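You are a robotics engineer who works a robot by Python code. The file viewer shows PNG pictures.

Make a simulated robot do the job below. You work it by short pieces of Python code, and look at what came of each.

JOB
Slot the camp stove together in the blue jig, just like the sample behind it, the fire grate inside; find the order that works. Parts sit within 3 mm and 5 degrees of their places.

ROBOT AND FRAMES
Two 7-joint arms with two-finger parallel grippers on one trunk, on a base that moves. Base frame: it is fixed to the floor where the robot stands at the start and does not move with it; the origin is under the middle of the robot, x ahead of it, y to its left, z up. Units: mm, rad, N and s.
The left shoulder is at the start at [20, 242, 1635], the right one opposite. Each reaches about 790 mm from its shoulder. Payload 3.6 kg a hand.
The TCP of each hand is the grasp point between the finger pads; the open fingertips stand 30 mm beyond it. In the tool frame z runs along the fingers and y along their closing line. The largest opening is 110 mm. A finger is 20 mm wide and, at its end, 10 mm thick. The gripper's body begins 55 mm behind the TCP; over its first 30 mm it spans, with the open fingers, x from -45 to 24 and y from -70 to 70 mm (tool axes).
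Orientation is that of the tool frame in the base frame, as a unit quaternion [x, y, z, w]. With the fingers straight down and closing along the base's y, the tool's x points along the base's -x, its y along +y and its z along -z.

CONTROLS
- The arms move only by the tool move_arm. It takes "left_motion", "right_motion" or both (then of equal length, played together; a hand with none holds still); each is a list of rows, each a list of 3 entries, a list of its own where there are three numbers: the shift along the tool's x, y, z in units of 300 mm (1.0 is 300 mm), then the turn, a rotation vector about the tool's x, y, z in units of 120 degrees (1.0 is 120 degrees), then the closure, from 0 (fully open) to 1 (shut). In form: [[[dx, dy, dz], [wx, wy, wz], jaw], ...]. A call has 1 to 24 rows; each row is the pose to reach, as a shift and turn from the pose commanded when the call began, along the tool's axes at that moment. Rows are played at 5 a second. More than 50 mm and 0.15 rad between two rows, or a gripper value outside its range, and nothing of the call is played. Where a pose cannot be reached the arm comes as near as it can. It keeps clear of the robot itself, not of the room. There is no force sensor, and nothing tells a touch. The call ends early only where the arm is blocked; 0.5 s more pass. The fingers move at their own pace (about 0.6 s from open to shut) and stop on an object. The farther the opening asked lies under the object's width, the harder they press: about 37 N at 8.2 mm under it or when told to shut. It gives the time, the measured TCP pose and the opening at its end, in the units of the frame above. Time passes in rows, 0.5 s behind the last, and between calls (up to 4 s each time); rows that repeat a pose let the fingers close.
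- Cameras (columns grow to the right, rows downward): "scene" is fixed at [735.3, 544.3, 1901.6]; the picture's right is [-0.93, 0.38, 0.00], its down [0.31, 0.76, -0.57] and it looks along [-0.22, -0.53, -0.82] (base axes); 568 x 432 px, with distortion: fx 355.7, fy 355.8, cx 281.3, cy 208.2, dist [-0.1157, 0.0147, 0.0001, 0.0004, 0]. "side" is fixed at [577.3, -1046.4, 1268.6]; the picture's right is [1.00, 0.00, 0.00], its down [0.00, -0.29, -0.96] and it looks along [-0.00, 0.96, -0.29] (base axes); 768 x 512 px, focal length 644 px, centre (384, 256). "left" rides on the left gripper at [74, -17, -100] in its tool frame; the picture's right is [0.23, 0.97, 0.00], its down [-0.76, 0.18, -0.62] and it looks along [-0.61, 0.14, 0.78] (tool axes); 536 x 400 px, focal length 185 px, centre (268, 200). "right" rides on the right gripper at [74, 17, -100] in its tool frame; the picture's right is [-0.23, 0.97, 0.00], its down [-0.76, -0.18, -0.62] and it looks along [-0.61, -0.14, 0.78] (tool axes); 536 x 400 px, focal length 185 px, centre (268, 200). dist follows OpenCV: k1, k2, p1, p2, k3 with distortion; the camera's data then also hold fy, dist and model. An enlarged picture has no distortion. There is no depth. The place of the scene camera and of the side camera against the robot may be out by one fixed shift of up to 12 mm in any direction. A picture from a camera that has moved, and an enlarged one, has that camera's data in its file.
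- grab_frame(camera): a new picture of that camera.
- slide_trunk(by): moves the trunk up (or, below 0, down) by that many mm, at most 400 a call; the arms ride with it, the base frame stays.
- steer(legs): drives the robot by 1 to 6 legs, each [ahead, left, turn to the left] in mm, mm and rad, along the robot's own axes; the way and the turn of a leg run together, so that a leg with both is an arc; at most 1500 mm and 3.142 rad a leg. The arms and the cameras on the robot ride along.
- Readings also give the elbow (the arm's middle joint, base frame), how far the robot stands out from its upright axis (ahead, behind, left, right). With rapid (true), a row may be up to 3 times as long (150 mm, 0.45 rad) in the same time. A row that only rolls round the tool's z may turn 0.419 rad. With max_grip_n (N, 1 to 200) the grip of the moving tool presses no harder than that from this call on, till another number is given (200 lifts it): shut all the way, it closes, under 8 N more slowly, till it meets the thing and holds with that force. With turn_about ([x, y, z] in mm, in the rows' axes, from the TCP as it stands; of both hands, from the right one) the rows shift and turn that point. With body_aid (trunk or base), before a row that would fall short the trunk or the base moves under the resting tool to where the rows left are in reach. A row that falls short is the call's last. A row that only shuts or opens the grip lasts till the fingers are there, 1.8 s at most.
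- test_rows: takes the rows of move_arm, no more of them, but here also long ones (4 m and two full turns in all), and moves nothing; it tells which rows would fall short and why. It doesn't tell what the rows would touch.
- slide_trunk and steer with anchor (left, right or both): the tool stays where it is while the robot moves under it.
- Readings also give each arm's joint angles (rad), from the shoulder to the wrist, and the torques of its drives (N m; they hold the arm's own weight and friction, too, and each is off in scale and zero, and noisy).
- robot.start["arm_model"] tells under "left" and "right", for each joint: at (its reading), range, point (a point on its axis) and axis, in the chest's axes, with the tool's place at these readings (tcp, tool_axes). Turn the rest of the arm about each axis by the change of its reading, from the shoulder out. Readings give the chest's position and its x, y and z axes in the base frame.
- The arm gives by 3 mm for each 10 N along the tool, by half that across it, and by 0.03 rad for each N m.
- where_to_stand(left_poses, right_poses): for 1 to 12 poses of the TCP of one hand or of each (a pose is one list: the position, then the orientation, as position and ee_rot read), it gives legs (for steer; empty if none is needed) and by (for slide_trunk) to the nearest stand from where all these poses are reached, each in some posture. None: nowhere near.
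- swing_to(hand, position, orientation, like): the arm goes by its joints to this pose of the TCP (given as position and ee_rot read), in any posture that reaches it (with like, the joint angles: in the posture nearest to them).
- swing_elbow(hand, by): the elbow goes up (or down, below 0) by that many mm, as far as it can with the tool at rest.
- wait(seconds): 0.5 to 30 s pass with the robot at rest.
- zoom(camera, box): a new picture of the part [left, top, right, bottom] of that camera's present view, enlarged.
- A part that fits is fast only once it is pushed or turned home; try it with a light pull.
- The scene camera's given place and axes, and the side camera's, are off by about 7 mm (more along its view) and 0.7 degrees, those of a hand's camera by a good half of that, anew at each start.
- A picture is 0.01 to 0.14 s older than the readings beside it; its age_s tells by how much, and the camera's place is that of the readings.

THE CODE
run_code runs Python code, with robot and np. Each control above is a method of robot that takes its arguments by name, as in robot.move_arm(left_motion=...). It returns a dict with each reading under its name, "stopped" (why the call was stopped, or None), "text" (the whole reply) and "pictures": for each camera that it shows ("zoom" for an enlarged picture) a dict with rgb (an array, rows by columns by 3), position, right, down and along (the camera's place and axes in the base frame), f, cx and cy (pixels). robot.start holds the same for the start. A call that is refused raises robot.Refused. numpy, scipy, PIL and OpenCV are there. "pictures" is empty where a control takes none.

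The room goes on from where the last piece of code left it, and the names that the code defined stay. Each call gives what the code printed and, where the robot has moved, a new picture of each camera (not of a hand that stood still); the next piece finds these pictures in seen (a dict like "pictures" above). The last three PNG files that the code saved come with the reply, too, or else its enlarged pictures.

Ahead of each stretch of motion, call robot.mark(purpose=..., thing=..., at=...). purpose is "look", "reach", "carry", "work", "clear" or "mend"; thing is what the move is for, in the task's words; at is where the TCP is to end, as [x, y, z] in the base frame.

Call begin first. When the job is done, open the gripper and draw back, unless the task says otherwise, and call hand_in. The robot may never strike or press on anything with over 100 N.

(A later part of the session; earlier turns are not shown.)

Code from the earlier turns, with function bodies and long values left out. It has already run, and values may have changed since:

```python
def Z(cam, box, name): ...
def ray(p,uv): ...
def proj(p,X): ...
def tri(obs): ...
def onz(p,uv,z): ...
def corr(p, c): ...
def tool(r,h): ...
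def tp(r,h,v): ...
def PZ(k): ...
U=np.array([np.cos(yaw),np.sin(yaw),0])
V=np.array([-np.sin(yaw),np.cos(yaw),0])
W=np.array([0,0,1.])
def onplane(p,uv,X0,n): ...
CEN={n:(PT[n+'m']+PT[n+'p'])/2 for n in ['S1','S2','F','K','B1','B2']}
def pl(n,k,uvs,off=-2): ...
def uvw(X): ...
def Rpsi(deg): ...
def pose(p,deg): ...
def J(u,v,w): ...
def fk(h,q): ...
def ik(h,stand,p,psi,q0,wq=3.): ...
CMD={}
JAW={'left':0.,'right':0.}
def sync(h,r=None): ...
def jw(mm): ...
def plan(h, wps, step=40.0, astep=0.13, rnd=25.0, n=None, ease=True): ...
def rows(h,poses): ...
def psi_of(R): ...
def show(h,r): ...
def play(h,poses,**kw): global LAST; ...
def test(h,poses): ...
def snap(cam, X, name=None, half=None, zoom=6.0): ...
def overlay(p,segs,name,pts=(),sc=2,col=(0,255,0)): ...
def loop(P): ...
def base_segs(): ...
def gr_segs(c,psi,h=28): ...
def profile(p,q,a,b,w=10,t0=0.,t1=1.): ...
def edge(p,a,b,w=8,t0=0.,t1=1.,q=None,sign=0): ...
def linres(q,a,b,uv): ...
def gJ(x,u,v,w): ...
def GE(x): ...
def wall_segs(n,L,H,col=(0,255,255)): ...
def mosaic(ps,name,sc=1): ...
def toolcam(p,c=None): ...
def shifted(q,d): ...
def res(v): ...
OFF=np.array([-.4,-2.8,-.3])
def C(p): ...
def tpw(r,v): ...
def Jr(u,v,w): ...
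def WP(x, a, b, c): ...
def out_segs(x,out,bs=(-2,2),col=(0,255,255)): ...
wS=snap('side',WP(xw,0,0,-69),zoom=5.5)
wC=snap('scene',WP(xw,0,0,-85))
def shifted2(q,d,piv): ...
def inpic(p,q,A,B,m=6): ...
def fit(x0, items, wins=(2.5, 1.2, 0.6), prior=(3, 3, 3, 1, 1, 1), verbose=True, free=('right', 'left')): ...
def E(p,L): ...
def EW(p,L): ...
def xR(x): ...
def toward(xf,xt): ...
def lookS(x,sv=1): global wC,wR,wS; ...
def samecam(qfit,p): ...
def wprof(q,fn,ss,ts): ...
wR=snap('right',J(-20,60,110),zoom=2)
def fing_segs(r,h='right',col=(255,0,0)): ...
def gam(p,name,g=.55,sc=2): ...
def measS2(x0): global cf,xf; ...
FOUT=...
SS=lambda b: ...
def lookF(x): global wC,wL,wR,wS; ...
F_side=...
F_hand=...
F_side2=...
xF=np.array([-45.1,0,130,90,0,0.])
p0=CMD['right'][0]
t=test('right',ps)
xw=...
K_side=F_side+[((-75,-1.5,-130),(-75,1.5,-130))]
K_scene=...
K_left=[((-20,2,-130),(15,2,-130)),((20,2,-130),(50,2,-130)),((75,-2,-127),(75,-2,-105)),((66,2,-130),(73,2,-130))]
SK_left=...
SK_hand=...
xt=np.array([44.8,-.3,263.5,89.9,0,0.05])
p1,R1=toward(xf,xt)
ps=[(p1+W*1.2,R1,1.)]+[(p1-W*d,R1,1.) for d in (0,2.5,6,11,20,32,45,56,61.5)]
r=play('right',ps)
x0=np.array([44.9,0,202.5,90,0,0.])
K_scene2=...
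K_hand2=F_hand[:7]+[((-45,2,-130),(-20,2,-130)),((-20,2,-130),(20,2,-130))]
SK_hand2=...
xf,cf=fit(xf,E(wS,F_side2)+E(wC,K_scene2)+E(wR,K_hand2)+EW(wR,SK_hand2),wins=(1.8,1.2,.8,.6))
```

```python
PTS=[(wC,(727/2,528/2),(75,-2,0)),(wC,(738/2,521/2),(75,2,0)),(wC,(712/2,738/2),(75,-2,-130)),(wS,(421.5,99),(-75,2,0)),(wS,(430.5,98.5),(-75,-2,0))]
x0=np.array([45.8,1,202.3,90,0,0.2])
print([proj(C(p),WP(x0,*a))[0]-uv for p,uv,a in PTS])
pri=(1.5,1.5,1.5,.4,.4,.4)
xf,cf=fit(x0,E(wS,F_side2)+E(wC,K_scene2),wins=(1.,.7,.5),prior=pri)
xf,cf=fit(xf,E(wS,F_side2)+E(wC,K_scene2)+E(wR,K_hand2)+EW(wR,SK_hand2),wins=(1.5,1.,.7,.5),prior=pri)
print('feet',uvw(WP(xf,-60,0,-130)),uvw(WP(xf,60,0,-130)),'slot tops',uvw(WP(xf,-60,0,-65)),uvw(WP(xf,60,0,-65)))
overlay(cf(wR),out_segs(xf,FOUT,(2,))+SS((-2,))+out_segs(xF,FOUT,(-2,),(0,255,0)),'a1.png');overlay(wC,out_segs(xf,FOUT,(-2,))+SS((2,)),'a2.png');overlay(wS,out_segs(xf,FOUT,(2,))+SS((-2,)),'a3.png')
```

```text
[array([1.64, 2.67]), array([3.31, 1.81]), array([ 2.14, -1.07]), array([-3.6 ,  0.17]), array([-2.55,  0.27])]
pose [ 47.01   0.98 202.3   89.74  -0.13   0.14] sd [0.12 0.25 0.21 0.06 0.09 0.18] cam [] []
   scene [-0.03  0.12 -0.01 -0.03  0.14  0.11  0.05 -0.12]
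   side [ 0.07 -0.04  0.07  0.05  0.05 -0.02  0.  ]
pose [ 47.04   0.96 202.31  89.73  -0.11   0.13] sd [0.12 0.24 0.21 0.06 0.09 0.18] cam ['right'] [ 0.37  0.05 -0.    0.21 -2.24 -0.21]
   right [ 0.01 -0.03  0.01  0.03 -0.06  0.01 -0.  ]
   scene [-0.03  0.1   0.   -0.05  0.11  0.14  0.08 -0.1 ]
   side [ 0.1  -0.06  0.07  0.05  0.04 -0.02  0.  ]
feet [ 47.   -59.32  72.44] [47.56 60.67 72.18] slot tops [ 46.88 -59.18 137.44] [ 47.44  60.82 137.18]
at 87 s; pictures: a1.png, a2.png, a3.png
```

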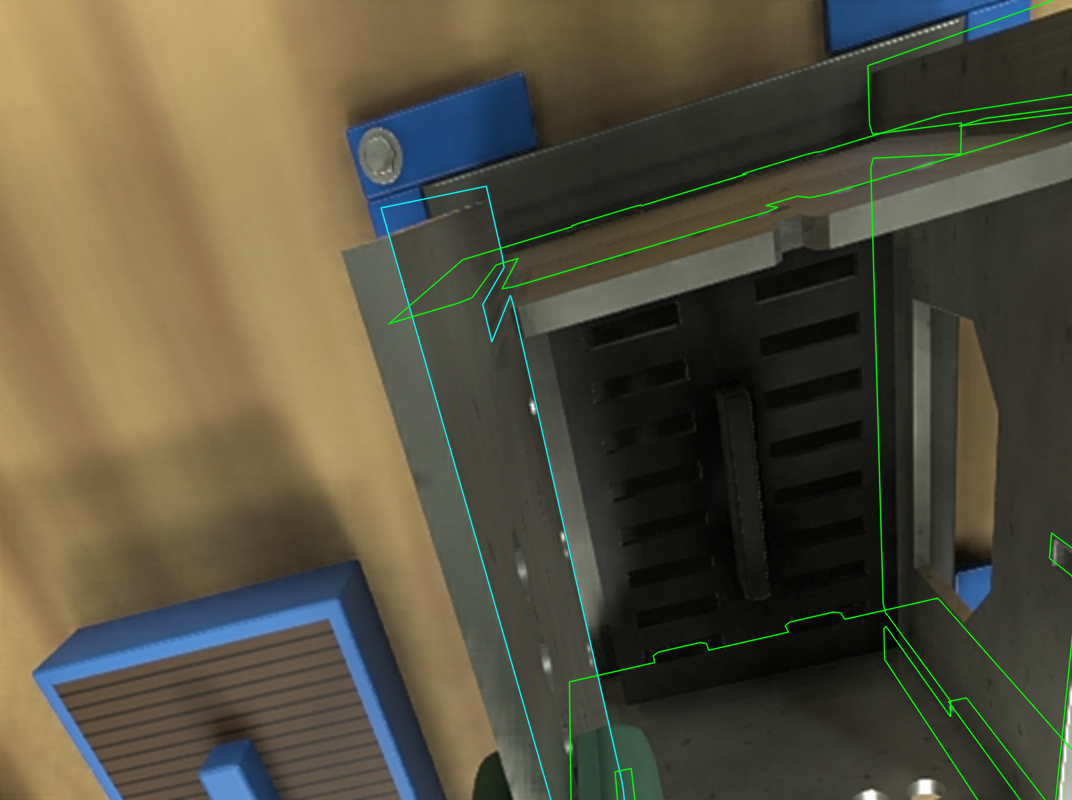

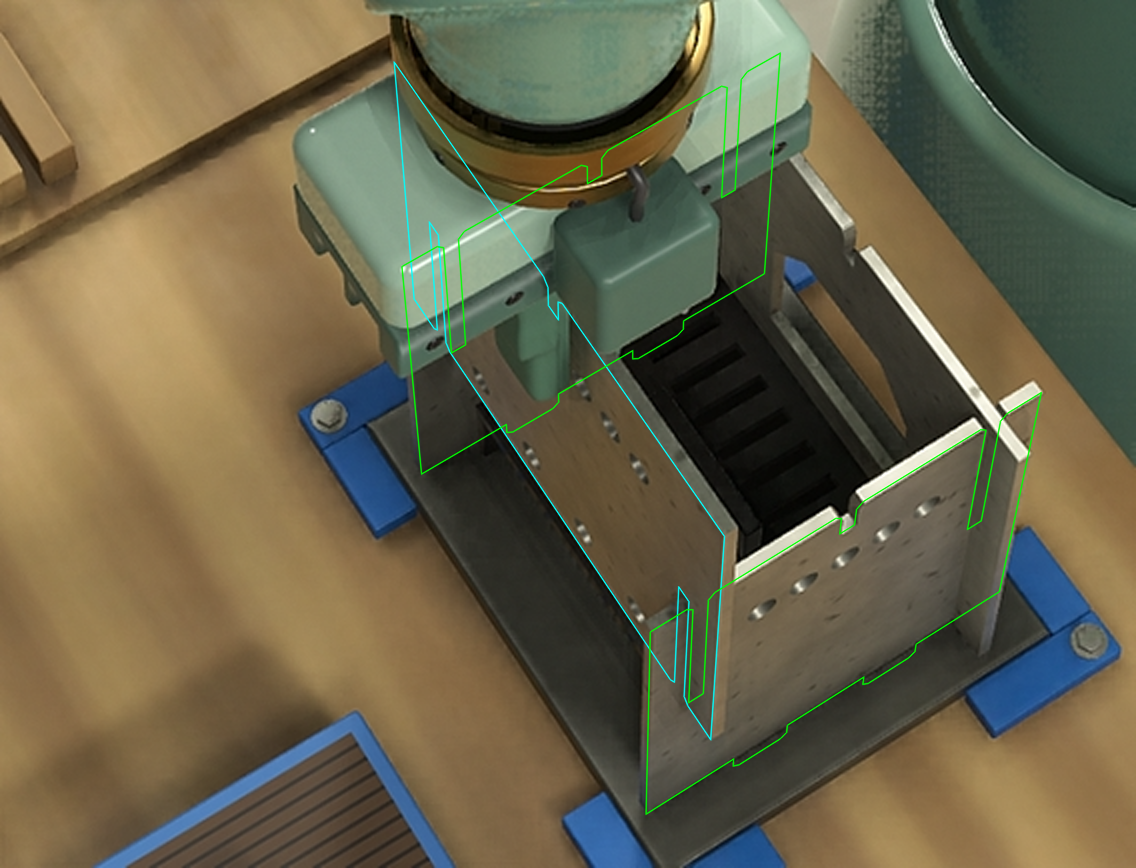

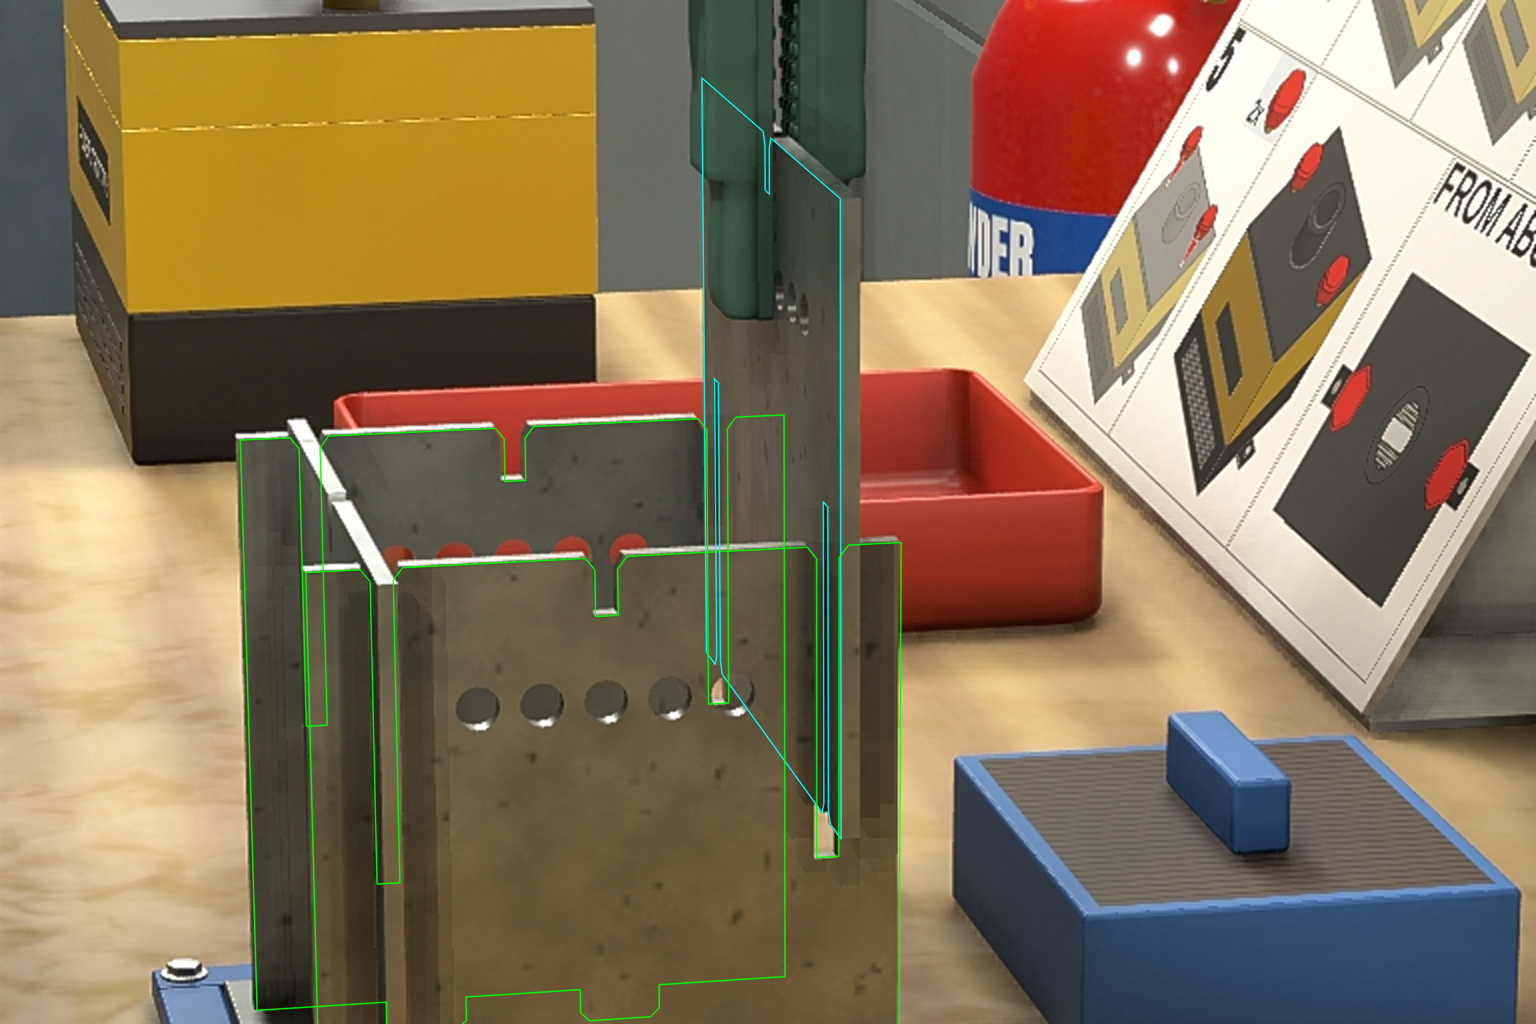

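```python
xt=np.array([45.1,.2,202.3,89.95,0,0.05])
p1,R1=toward(xf,xt)
r=play('right',[(p1-W*d,R1,1.) for d in (1,3,6,9,13,18)])
lag=(np.array(r['right_position'])-CMD['right'][0])[2];print(lag)
if lag<4:
    r=play('right',[(p1-W*d,R1,1.) for d in (25,36,48,60,68,72.5,75)])
x0=np.array([44.9,0,130,90,0,0.]);lookF(x0)
overlay(wS,out_segs(x0,FOUT,(2,))+SS((-2,)),'a1.png');overlay(wC,out_segs(x0,FOUT,(-2,))+SS((2,)),'a2.png')
```

```text
right t 88.4 uvw [ 44.33   0.69 178.1 ] meas-cmd [-1.27 -1.11  1.18] rot err mrad [0.86 1.55 3.27] w 3.9 stopped None
   q [0.785, 0.784, -0.764, 1.843, 1.908, -2.311, 1.005] tau [10.38, 6.61, 10.16, 4.57, -0.08, -0.13, -0.17] chest [165.6, -130.9, 1326.6]
1.1763911541279413
right t 89.9 uvw [ 45.82   1.02 123.1 ] meas-cmd [ 0.22 -0.78  3.18] rot err mrad [-0.95  5.64  3.28] w 3.9 stopped None
   q [0.663, 0.724, -0.731, 1.759, 1.696, -2.182, 0.845] tau [8.82, 6.92, 7.22, 3.89, -0.07, -0.63, -0.11] chest [163.7, -131.1, 1327.6]
at 90 s; pictures: scene, right, side, a1.png, a2.png
```

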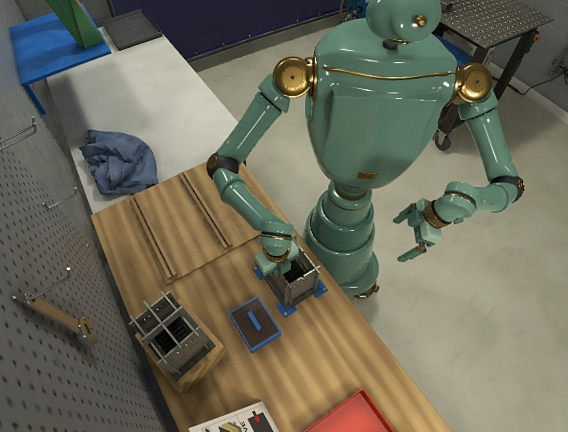

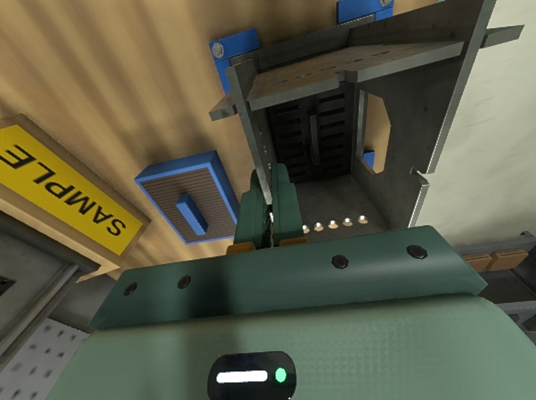

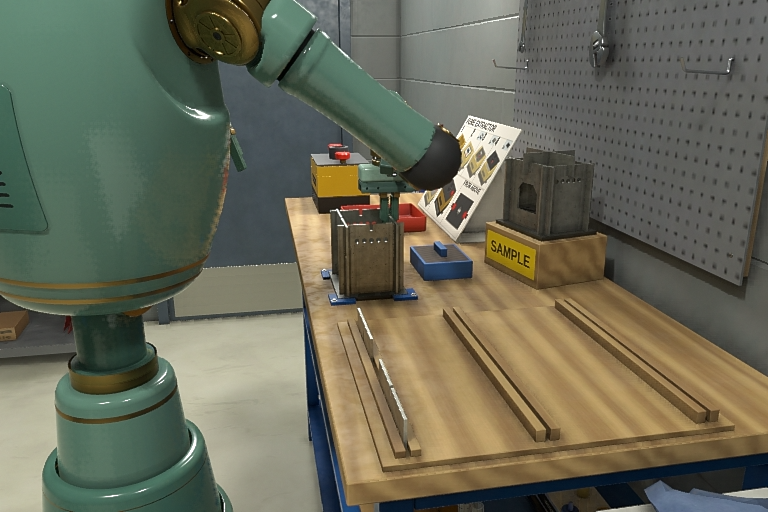

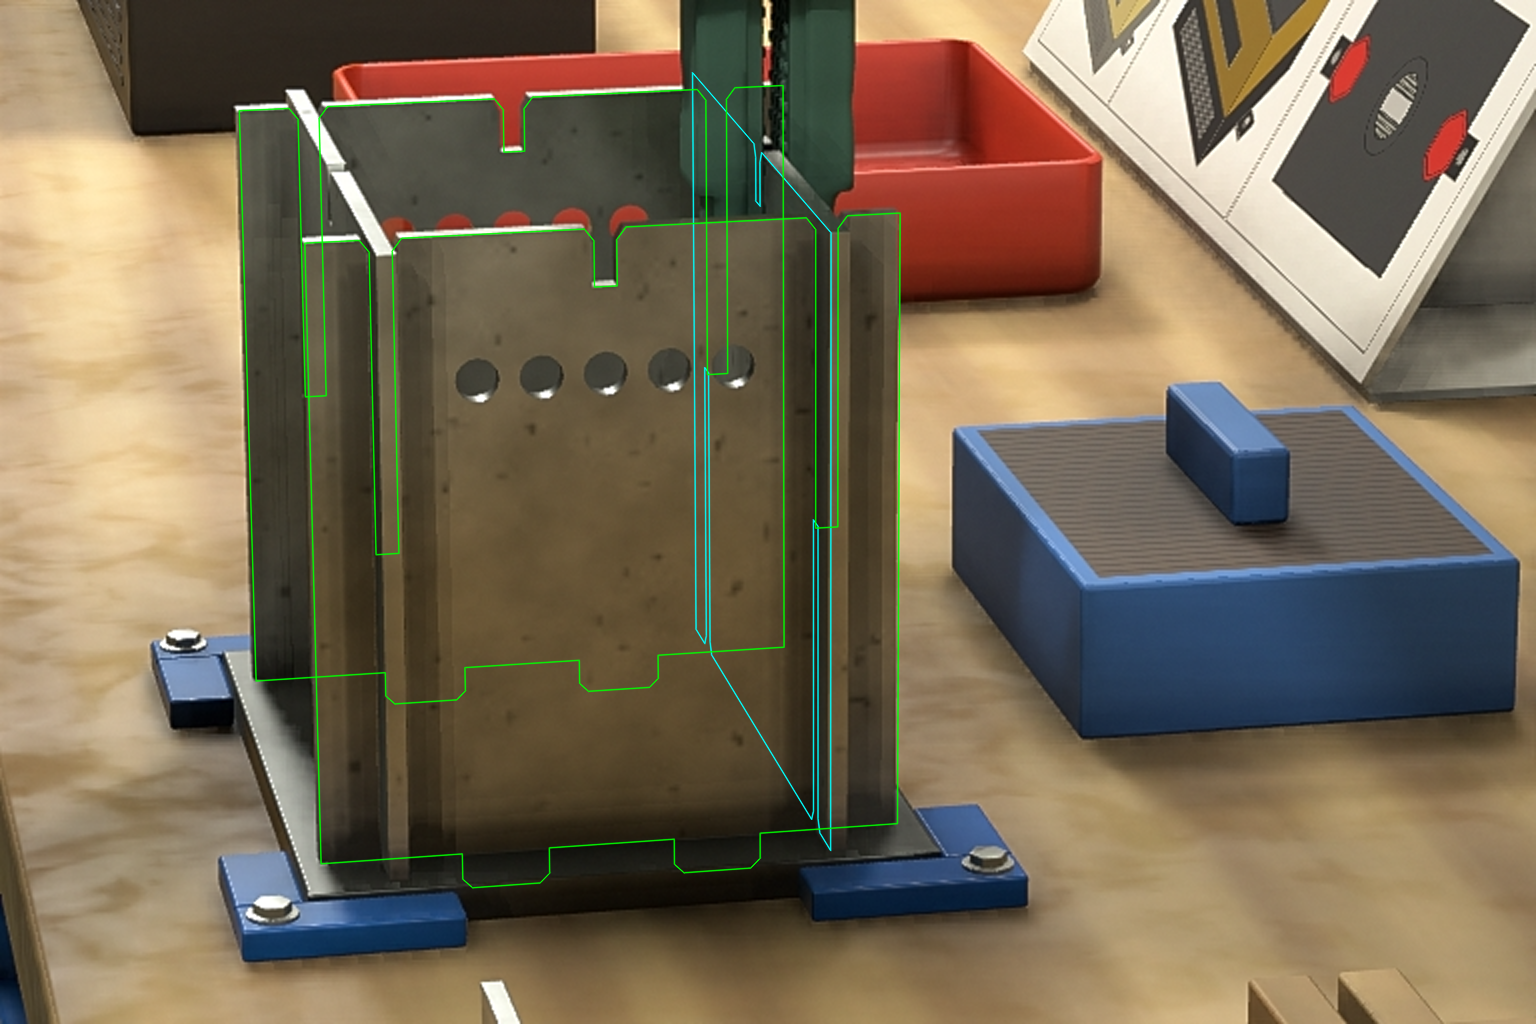

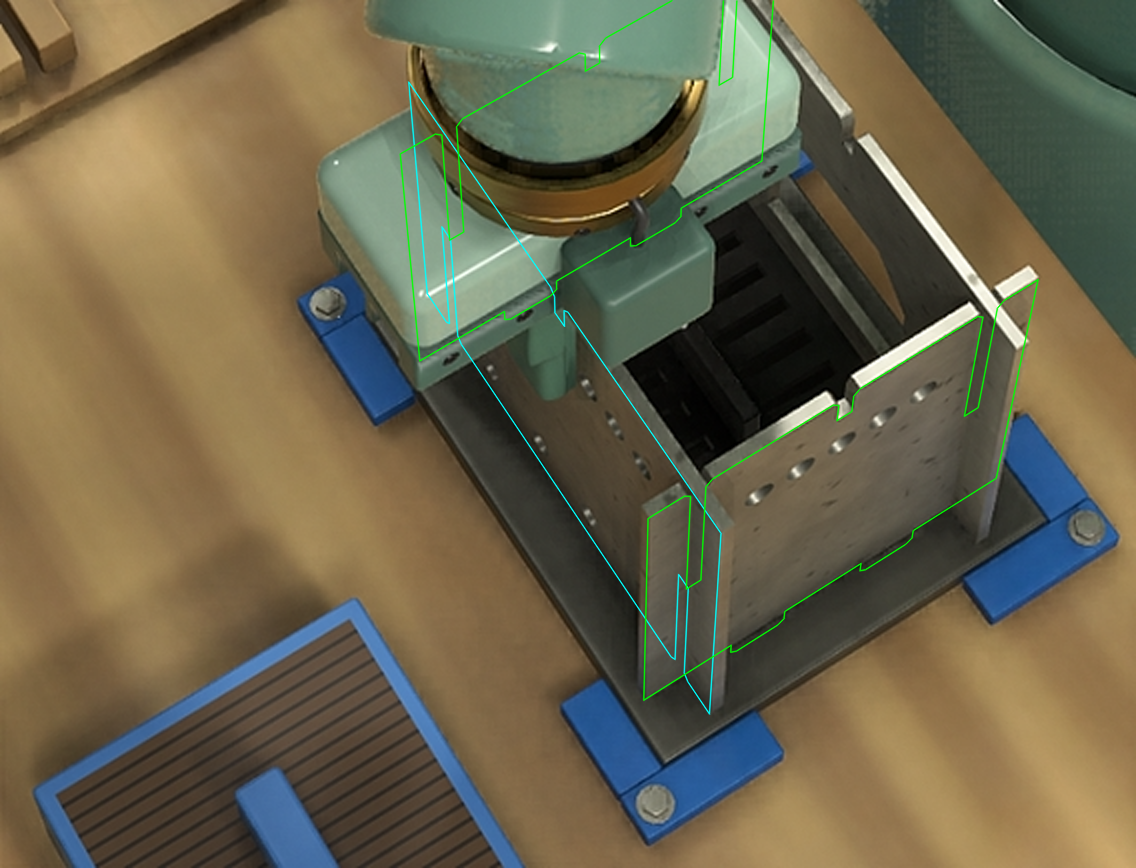

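```python
p,R=CMD['right'];p=p+W*1.8
robot.mark(purpose='clear',thing='back wall',at=[float(x) for x in p+W*60])
ps=[(p,R,1.),(p,R,jw(14)),(p,R,jw(30))];JAW['right']=jw(30)
ps+=plan('right',[(p+W*60,None,jw(30))],step=30)
r=play('right',ps)
for uv in [(360,282),(424,274),(364,322)]:
    print(uv,uvw(onplane(PZ('sd3'),uv,J(0,-578,0),V)))
print(uvw(onplane(PZ('sd3'),(364,322),J(0,0,0),W)))
g=CEN['B1']-OFF+V*1.+U*.8
robot.mark(purpose='reach',thing='long cross bar',at=[float(x) for x in g+W*6])
ps=plan('right',[(Jr(75,-130,188),None,None),(Jr(70,-380,135),None,None),(g+W*58,100.7,None),(g+W*6,None,None)],step=42,astep=.135,rnd=25)
print(len(ps));t=test('right',ps)
xK=np.array([44.9,0,130,90,0,0.])
```

```text
right t 92.1 uvw [ 43.99   1.57 182.2 ] meas-cmd [-1.61 -0.23  0.48] rot err mrad [ 3.95 -0.99  6.08] w 30.0 stopped None
   q [0.801, 0.791, -0.775, 1.852, 1.918, -2.311, 1.018] tau [8.86, 6.59, 7.88, 3.54, 0.06, -0.34, -0.12] chest [164.0, -131.0, 1327.2]
(360, 282) [ -63.97 -578.      7.95]
(424, 274) [ -52.26 -578.      8.08]
(364, 322) [ -63.23 -578.     -0.39]
[ -63.35 -578.55    0.  ]
16
every row is in reach
at 92 s; pictures: scene, right, side
```

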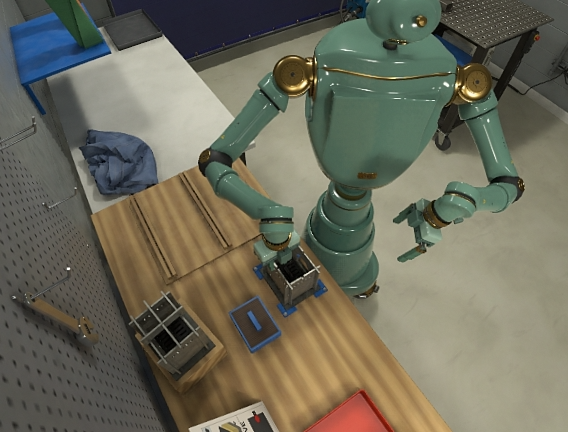

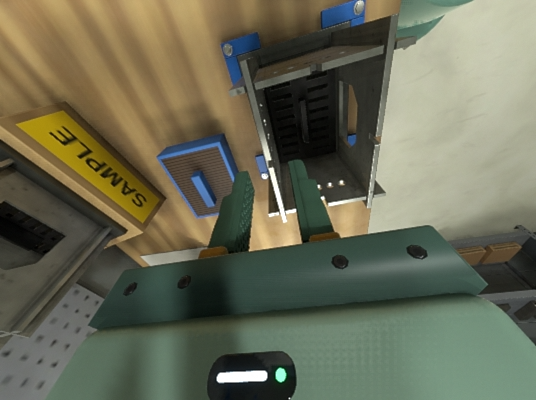

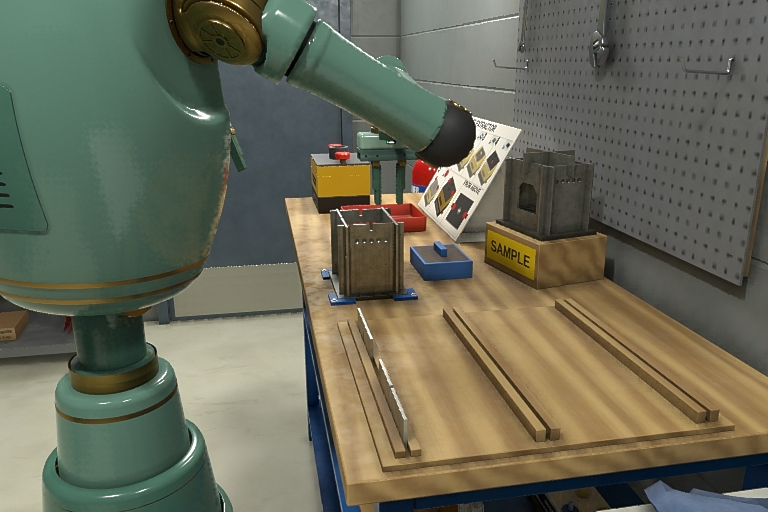

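```python
r=play('right',ps);print(uvw(r['right_elbow']))
rC=snap('right',CEN['B1'],zoom=1.3);overlay(rC,wall_segs('B1',150,38)+fing_segs(r),'a1.png')
sB=snap('side',CEN['B1']-W*10);overlay(sB,wall_segs('B1',150,38)+fing_segs(r),'a2.png',sc=1)
print(uvw(tpw(r,[0,0,0])),uvw(CEN['B1']))
BOX=lambda b1,b2:SS(b1)+out_segs(xF,FOUT,b2,(0,255,0))+out_segs(xK,FOUT,b2,(0,255,0))
cJ=snap('scene',J(0,0,70));overlay(cJ,BOX((2,),(-2,)),'a3.png')
```

```text
right t 95.7 uvw [ -50.53 -487.89   46.  ] meas-cmd [-2.44 -1.97  1.81] rot err mrad [ 2.82  0.26 -0.2 ] w 30.0 stopped None
   q [1.009, 2.002, -2.489, 2.185, 0.326, -0.443, 0.548] tau [-3.88, 9.44, 1.28, 1.87, 0.07, -0.34, -0.23] chest [164.7, -131.1, 1326.4]
[ -22.76 -561.22  515.6 ]
[ -51.44 -490.57   45.7 ] [ -49.8  -489.6    37.88]
at 96 s; pictures: scene, right, side, a1.png, a2.png, a3.png
```

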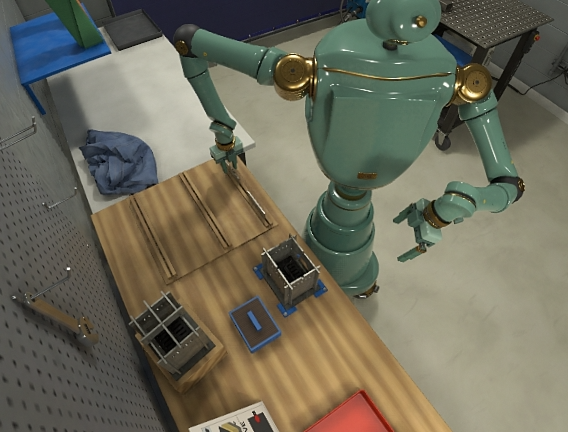

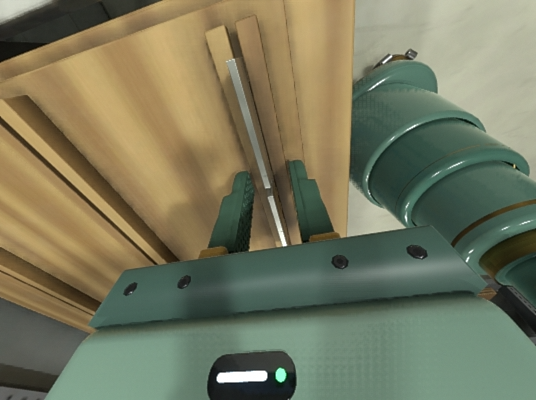

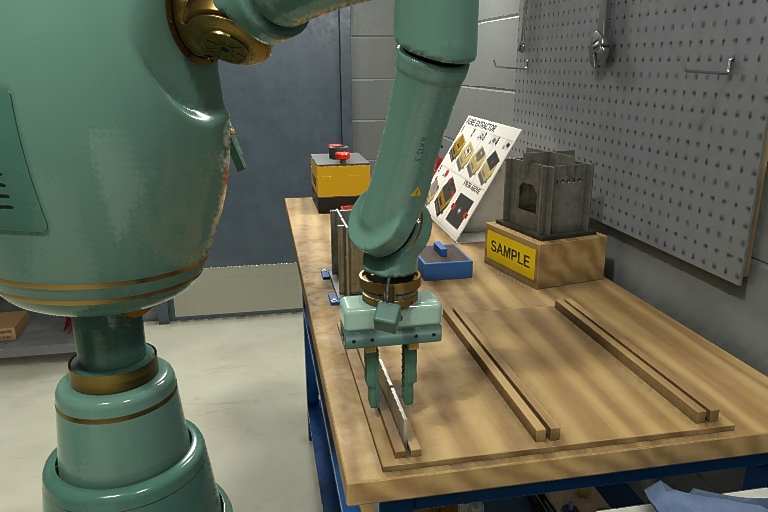

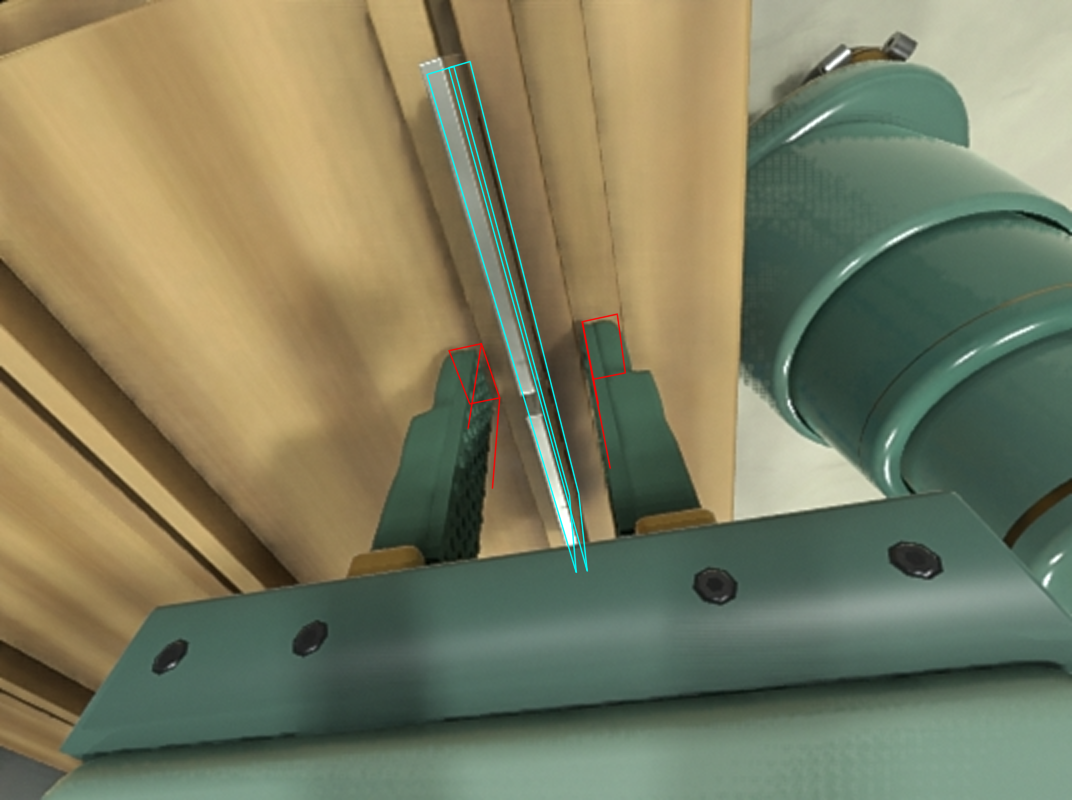

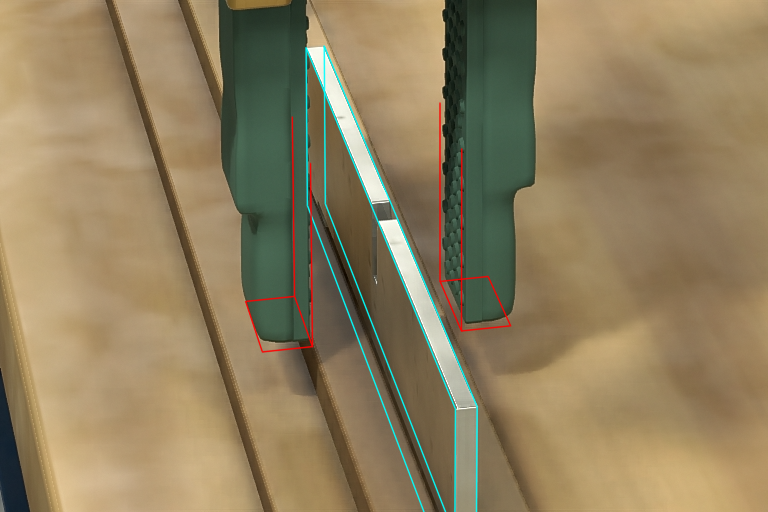

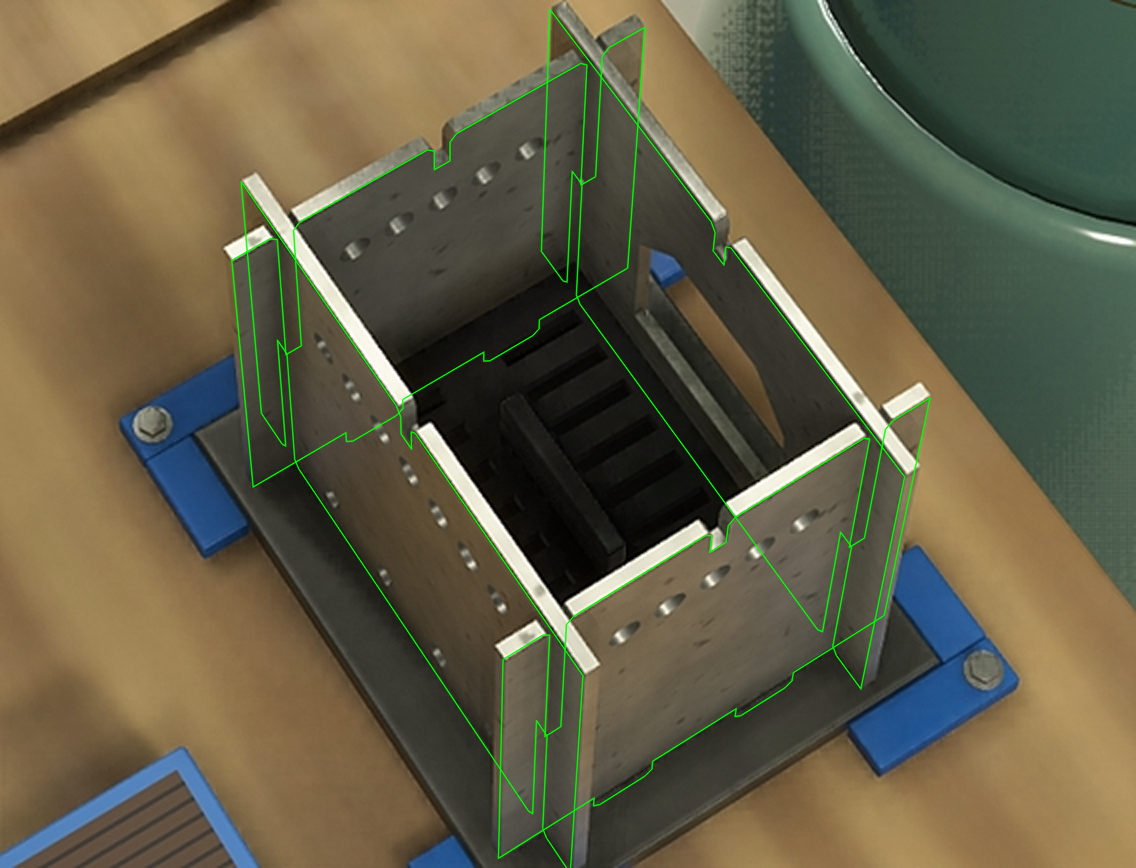

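```python
pg=CMD['right'][0]+U*.8-W*2
r=play('right',[(pg,CMD['right'][1],jw(16)),(pg,CMD['right'][1],1.)])
assert 3<r['right_width']<5
robot.mark(purpose='carry',thing='long cross bar',at=[float(x) for x in Jr(0,0,156)])
p0=CMD['right'][0]
ps=plan('right',[(p0+W*36,None,None),(Jr(60,-400,125),None,None),(Jr(70,-190,194),None,None),(Jr(0.5,-.5,197),None,None),(Jr(.5,-.5,179),None,None)],step=38,astep=.125,rnd=16)
print(len(ps),[uvw(x[0]+OFF).round().tolist() for x in ps]);t=test('right',ps)
B1OUT=[(-75,0),(-4.2,0),(-2.3,-2.5),(-2.3,-15),(2.3,-15),(2.3,-2.5),(4.2,0),(75,0),(75,-38),(64.2,-38),(62.3,-35.5),(62.3,-30),(57.7,-30),(57.7,-35.5),(55.8,-38),(-55.8,-38),(-57.7,-35.5),(-57.7,-30),(-62.3,-30),(-62.3,-35.5),(-64.2,-38),(-75,-38)]
def lookB(x):
    global wS,wC,wR,wL
    wS=snap('side',WP(x,0,0,-30));wC=snap('scene',WP(x,0,0,-30));wR=snap('right',WP(x,-35,0,-38),zoom=2.);wL=snap('left',WP(x,0,0,-38),zoom=5)
if 'every row' in t['text']:
    r=play('right',ps)
    xw=np.r_[uvw(tpw(r,[0,0,7.5]))+[1,0,0],90,0,0];print(xw)
    lookB(xw)
    overlay(wS,out_segs(xw,B1OUT,(2,))+SS((-2,)),'a1.png');overlay(wC,out_segs(xw,B1OUT,(-2,))+SS((2,)),'a2.png');overlay(wL,out_segs(xw,B1OUT,(2,))+SS((2,)),'a3.png')
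```

```text
right t 96.3 uvw [ -48.73 -485.89   43.5 ] meas-cmd [-1.44  0.03  1.31] rot err mrad [ 2.82  0.26 -0.2 ] w 3.7 stopped None
   q [1.018, 1.998, -2.498, 2.18, 0.323, -0.443, 0.552] tau [-3.56, 9.14, 0.64, 2.08, 0.19, -0.27, -0.13] chest [164.9, -130.9, 1326.4]
18 [[-48.0, -489.0, 55.0], [-39.0, -481.0, 81.0], [-12.0, -459.0, 94.0], [16.0, -436.0, 106.0], [43.0, -414.0, 118.0], [61.0, -386.0, 130.0], [62.0, -350.0, 142.0], [64.0, -314.0, 153.0], [66.0, -278.0, 165.0], [68.0, -242.0, 177.0], [69.0, -206.0, 189.0], [63.0, -170.0, 194.0], [50.0, -135.0, 195.0], [37.0, -99.0, 195.0], [24.0, -64.0, 196.0], [11.0, -28.0, 197.0], [1.0, -2.0, 190.0], [1.0, -1.0, 179.0]]
every row is in reach
right t 100.5 uvw [ -2.18   0.12 179.8 ] meas-cmd [-3.6  -2.06  0.5 ] rot err mrad [-0.  -0.  -0.2] w 3.7 stopped None
   q [0.77, 0.737, -0.789, 1.96, 1.962, -2.409, 1.215] tau [9.07, 5.66, 8.01, 4.21, -0.14, -0.12, -0.15] chest [165.1, -131.0, 1326.5]
[ -2.1   -2.56 172.    90.     0.     0.  ]
at 100 s; pictures: scene, right, side, a1.png, a2.png, a3.png
```

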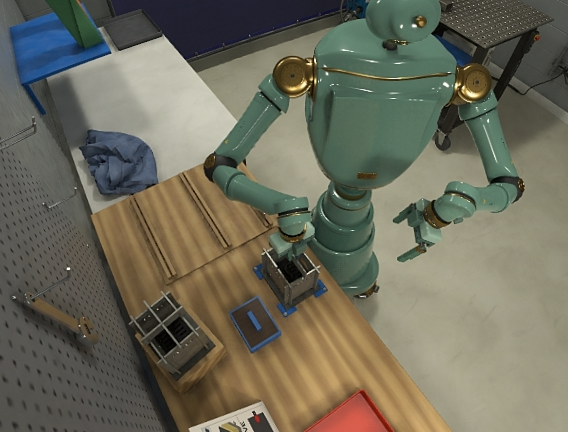

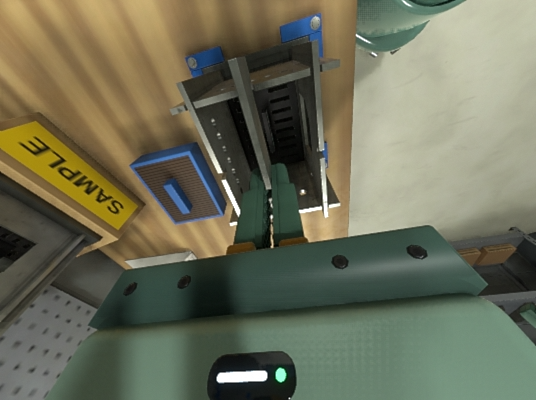

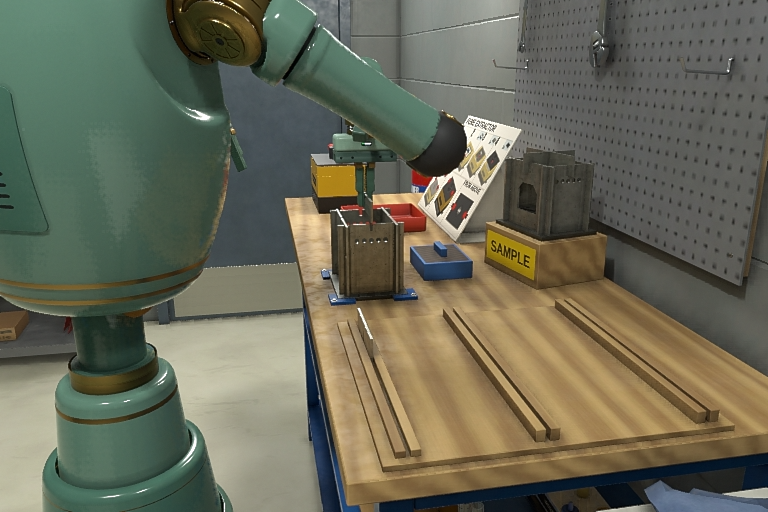

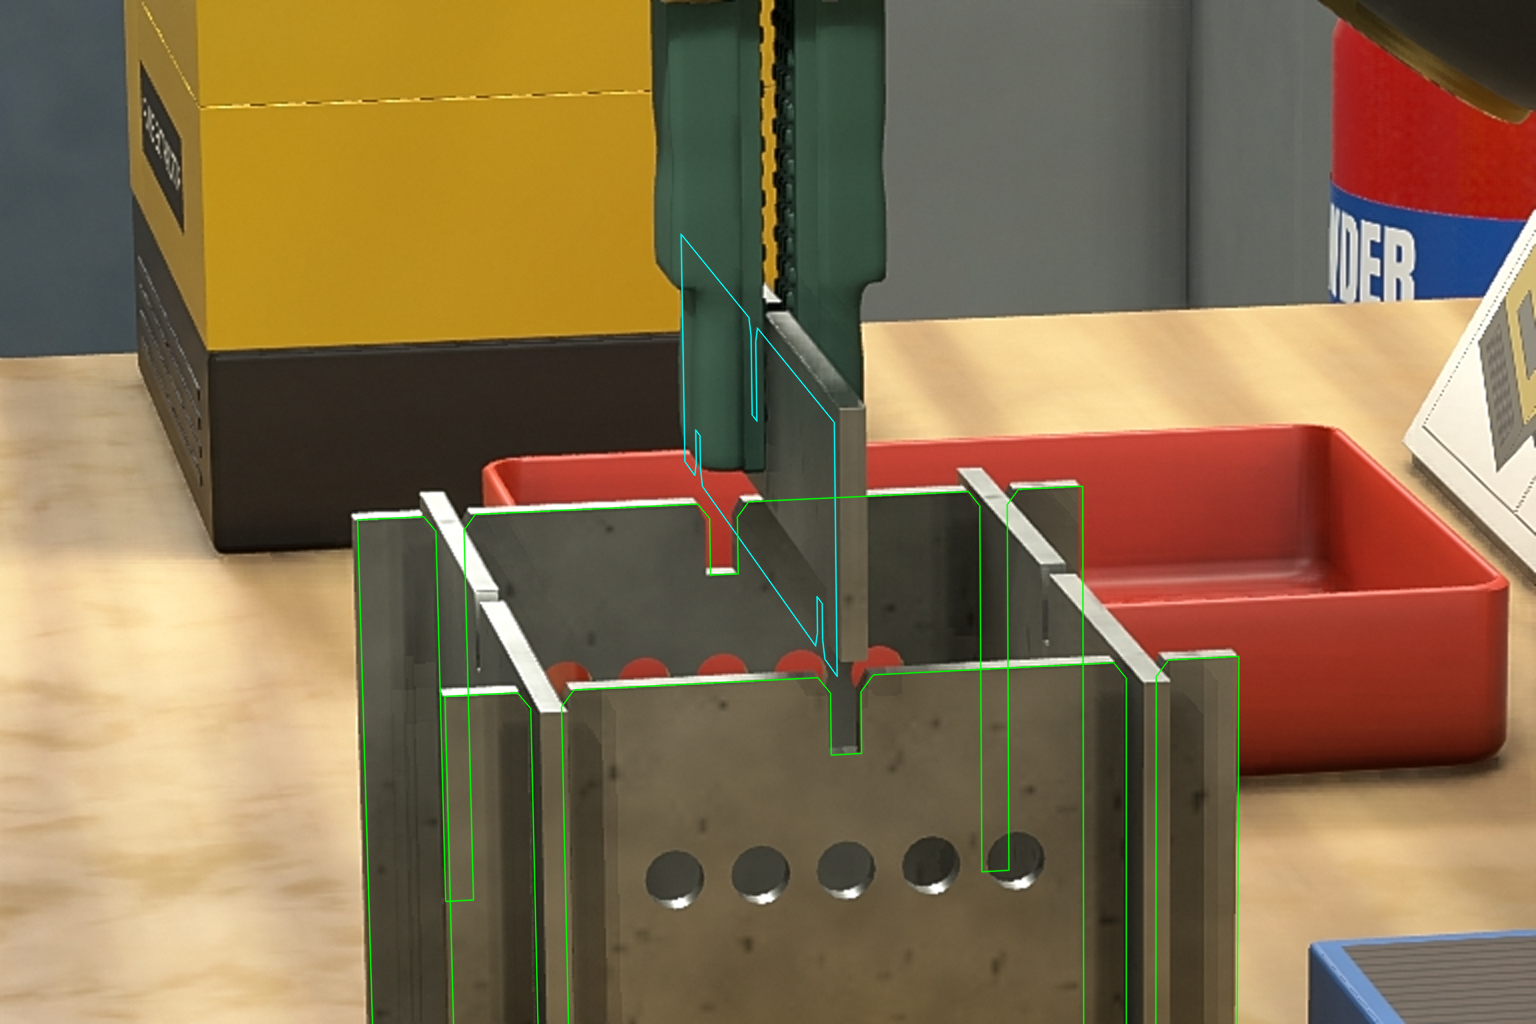

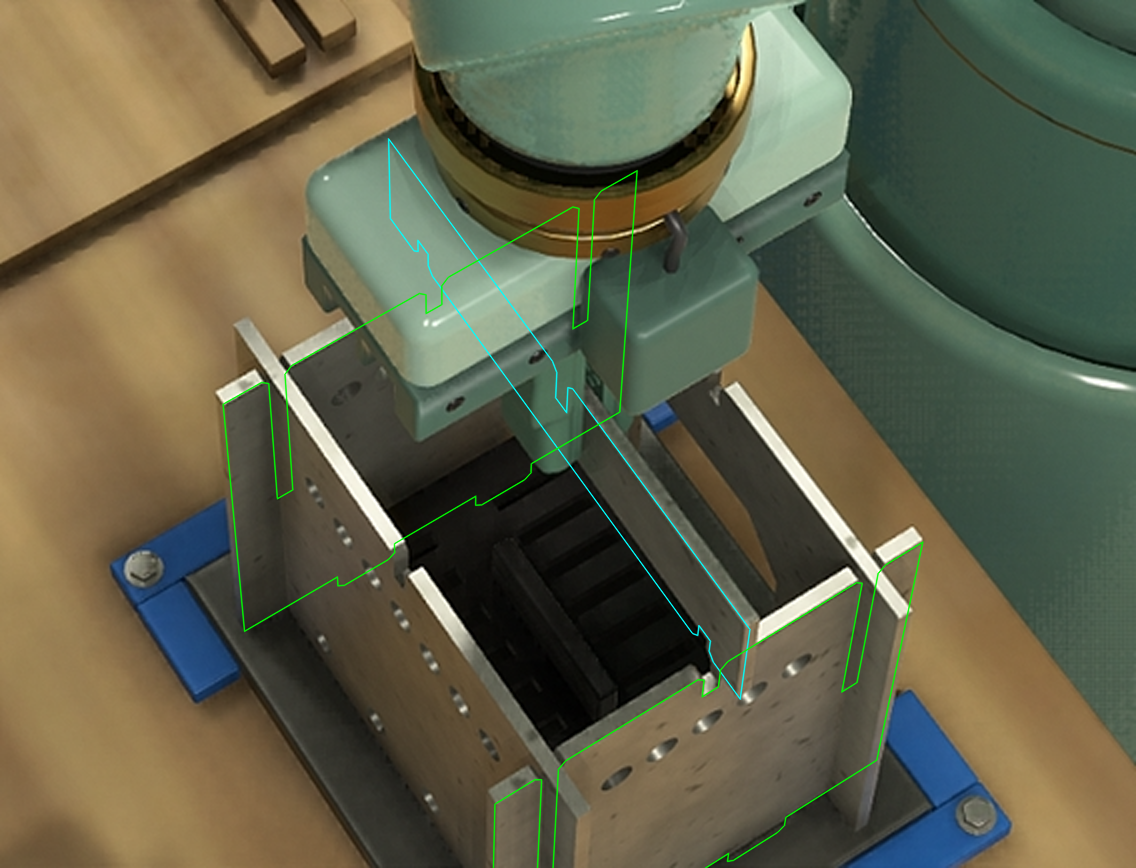

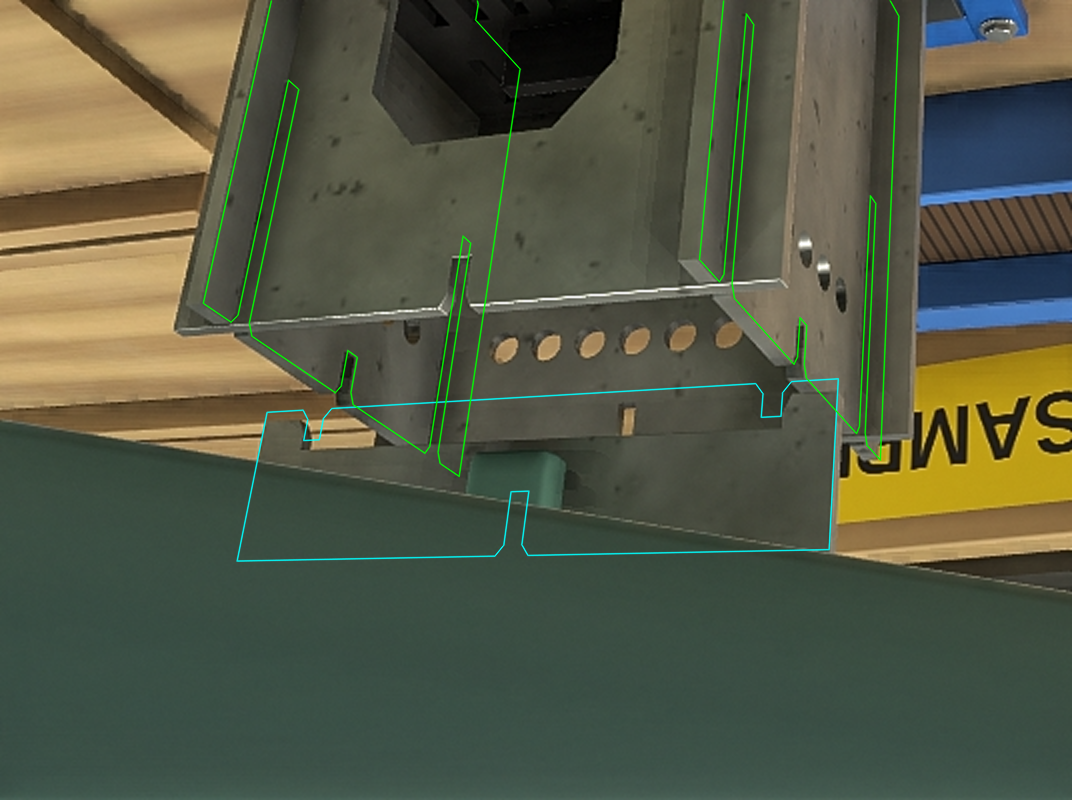

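```python
B1OUT=[(-75,0),(-4.2,0),(-2.3,-2.5),(-2.3,-15),(2.3,-15),(2.3,-2.5),(4.2,0),(75,0),(75,-38),(64.4,-38),(62.5,-35.5),(62.5,-30),(-62.5,-30),(-62.5,-35.5),(-64.4,-38),(-75,-38)]
B_side=[((-75,-2,-2),(-75,-2,-18)),((-75,-2,-20),(-75,-2,-36)),((-75,2,-2),(-75,2,-36)),((-72,-2,0),(-35,-2,0)),((-75,-1.5,0),(-75,1.5,0)),((-75,-1.5,-38),(-75,1.5,-38)),((-12,2,-30),(8,2,-30))]
B_scene=[((75,2,-2),(75,2,-36)),((75,-2,-2),(75,-2,-36)),((25,2,0),(48,2,0)),((50,2,0),(72,2,0)),((15,-2,-30),(35,-2,-30)),((38,-2,-30),(58,-2,-30)),((66,-2,-38),(73,-2,-38)),((75,-1.5,0),(75,1.5,0))]
B_left=[((-55,2,-30),(-42,2,-30)),((20,2,-30),(55,2,-30)),((75,-2,-3),(75,-2,-22)),((-75,2,-36),(-75,2,-27)),((-73,2,-38),(-66,2,-38)),((-62.5,-2,-35),(-62.5,-2,-31))]
SB_left=[((46.9,75,60),(46.9,75,122)),((-47.1,-75,80),(-47.1,-75,125)),((-36,-61.9,130),(-8,-61.9,130)),((-38,58,130),(-8,58,130)),((-47.1,75,70),(-47.1,75,125)),((-60,58,70),(-60,58,125)),((-43.1,-50,130),(-43.1,-10,130)),((-43.1,10,130),(-43.1,50,130))]
x0=xw+[1.3,.5,2,0,0,0]
xf,cf=fit(x0,E(wS,B_side)+E(wC,B_scene),wins=(1.5,.9,.6),prior=pri)
xf,cf=fit(xf,E(wS,B_side)+E(wC,B_scene)+E(wL,B_left)+EW(wL,SB_left),wins=(1.2,.9,.6),prior=pri)
print('feet',uvw(WP(xf,-60,0,-30)),uvw(WP(xf,60,0,-30)))
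wL6=snap('left',J(0,0,140));gam(wL6,'a1.png',g=.8)
overlay(cf(wL),out_segs(xf,B1OUT,(2,)),'a3.png');overlay(wC,out_segs(xf,B1OUT,(-2,)),'a2.png')
```

```text
pose [ -1.02  -1.82 174.28  89.8   -0.05  -0.28] sd [0.1  0.26 0.16 0.06 0.21 0.17] cam [] []
   scene [ 0.67  0.56  0.01 -0.02 -0.03  0.01 -0.27  0.08]
   side [ 0.07 -0.01 -0.01  0.01  0.03 -0.08  0.05]
pose [ -1.07  -2.49 174.31  89.74  -0.07  -0.18] sd [0.09 0.14 0.11 0.05 0.21 0.1 ] cam ['left'] [-0.12 -0.73 -0.16  3.57 -1.67  1.82]
   left [ 0.03 -0.08  0.12 -0.1   0.01  0.21  0.03 -0.01  0.    0.18 -0.01 -0.06  0.02]
   scene [ 0.3   0.1  -0.   -0.06 -0.04 -0.02 -0.41  0.03]
   side [ 0.06 -0.01 -0.02  0.02  0.02 -0.05  0.03]
feet [ -1.31 -62.39 144.12] [ -0.76  57.61 144.51]
at 100 s; pictures: a1.png, a3.png, a2.png
```

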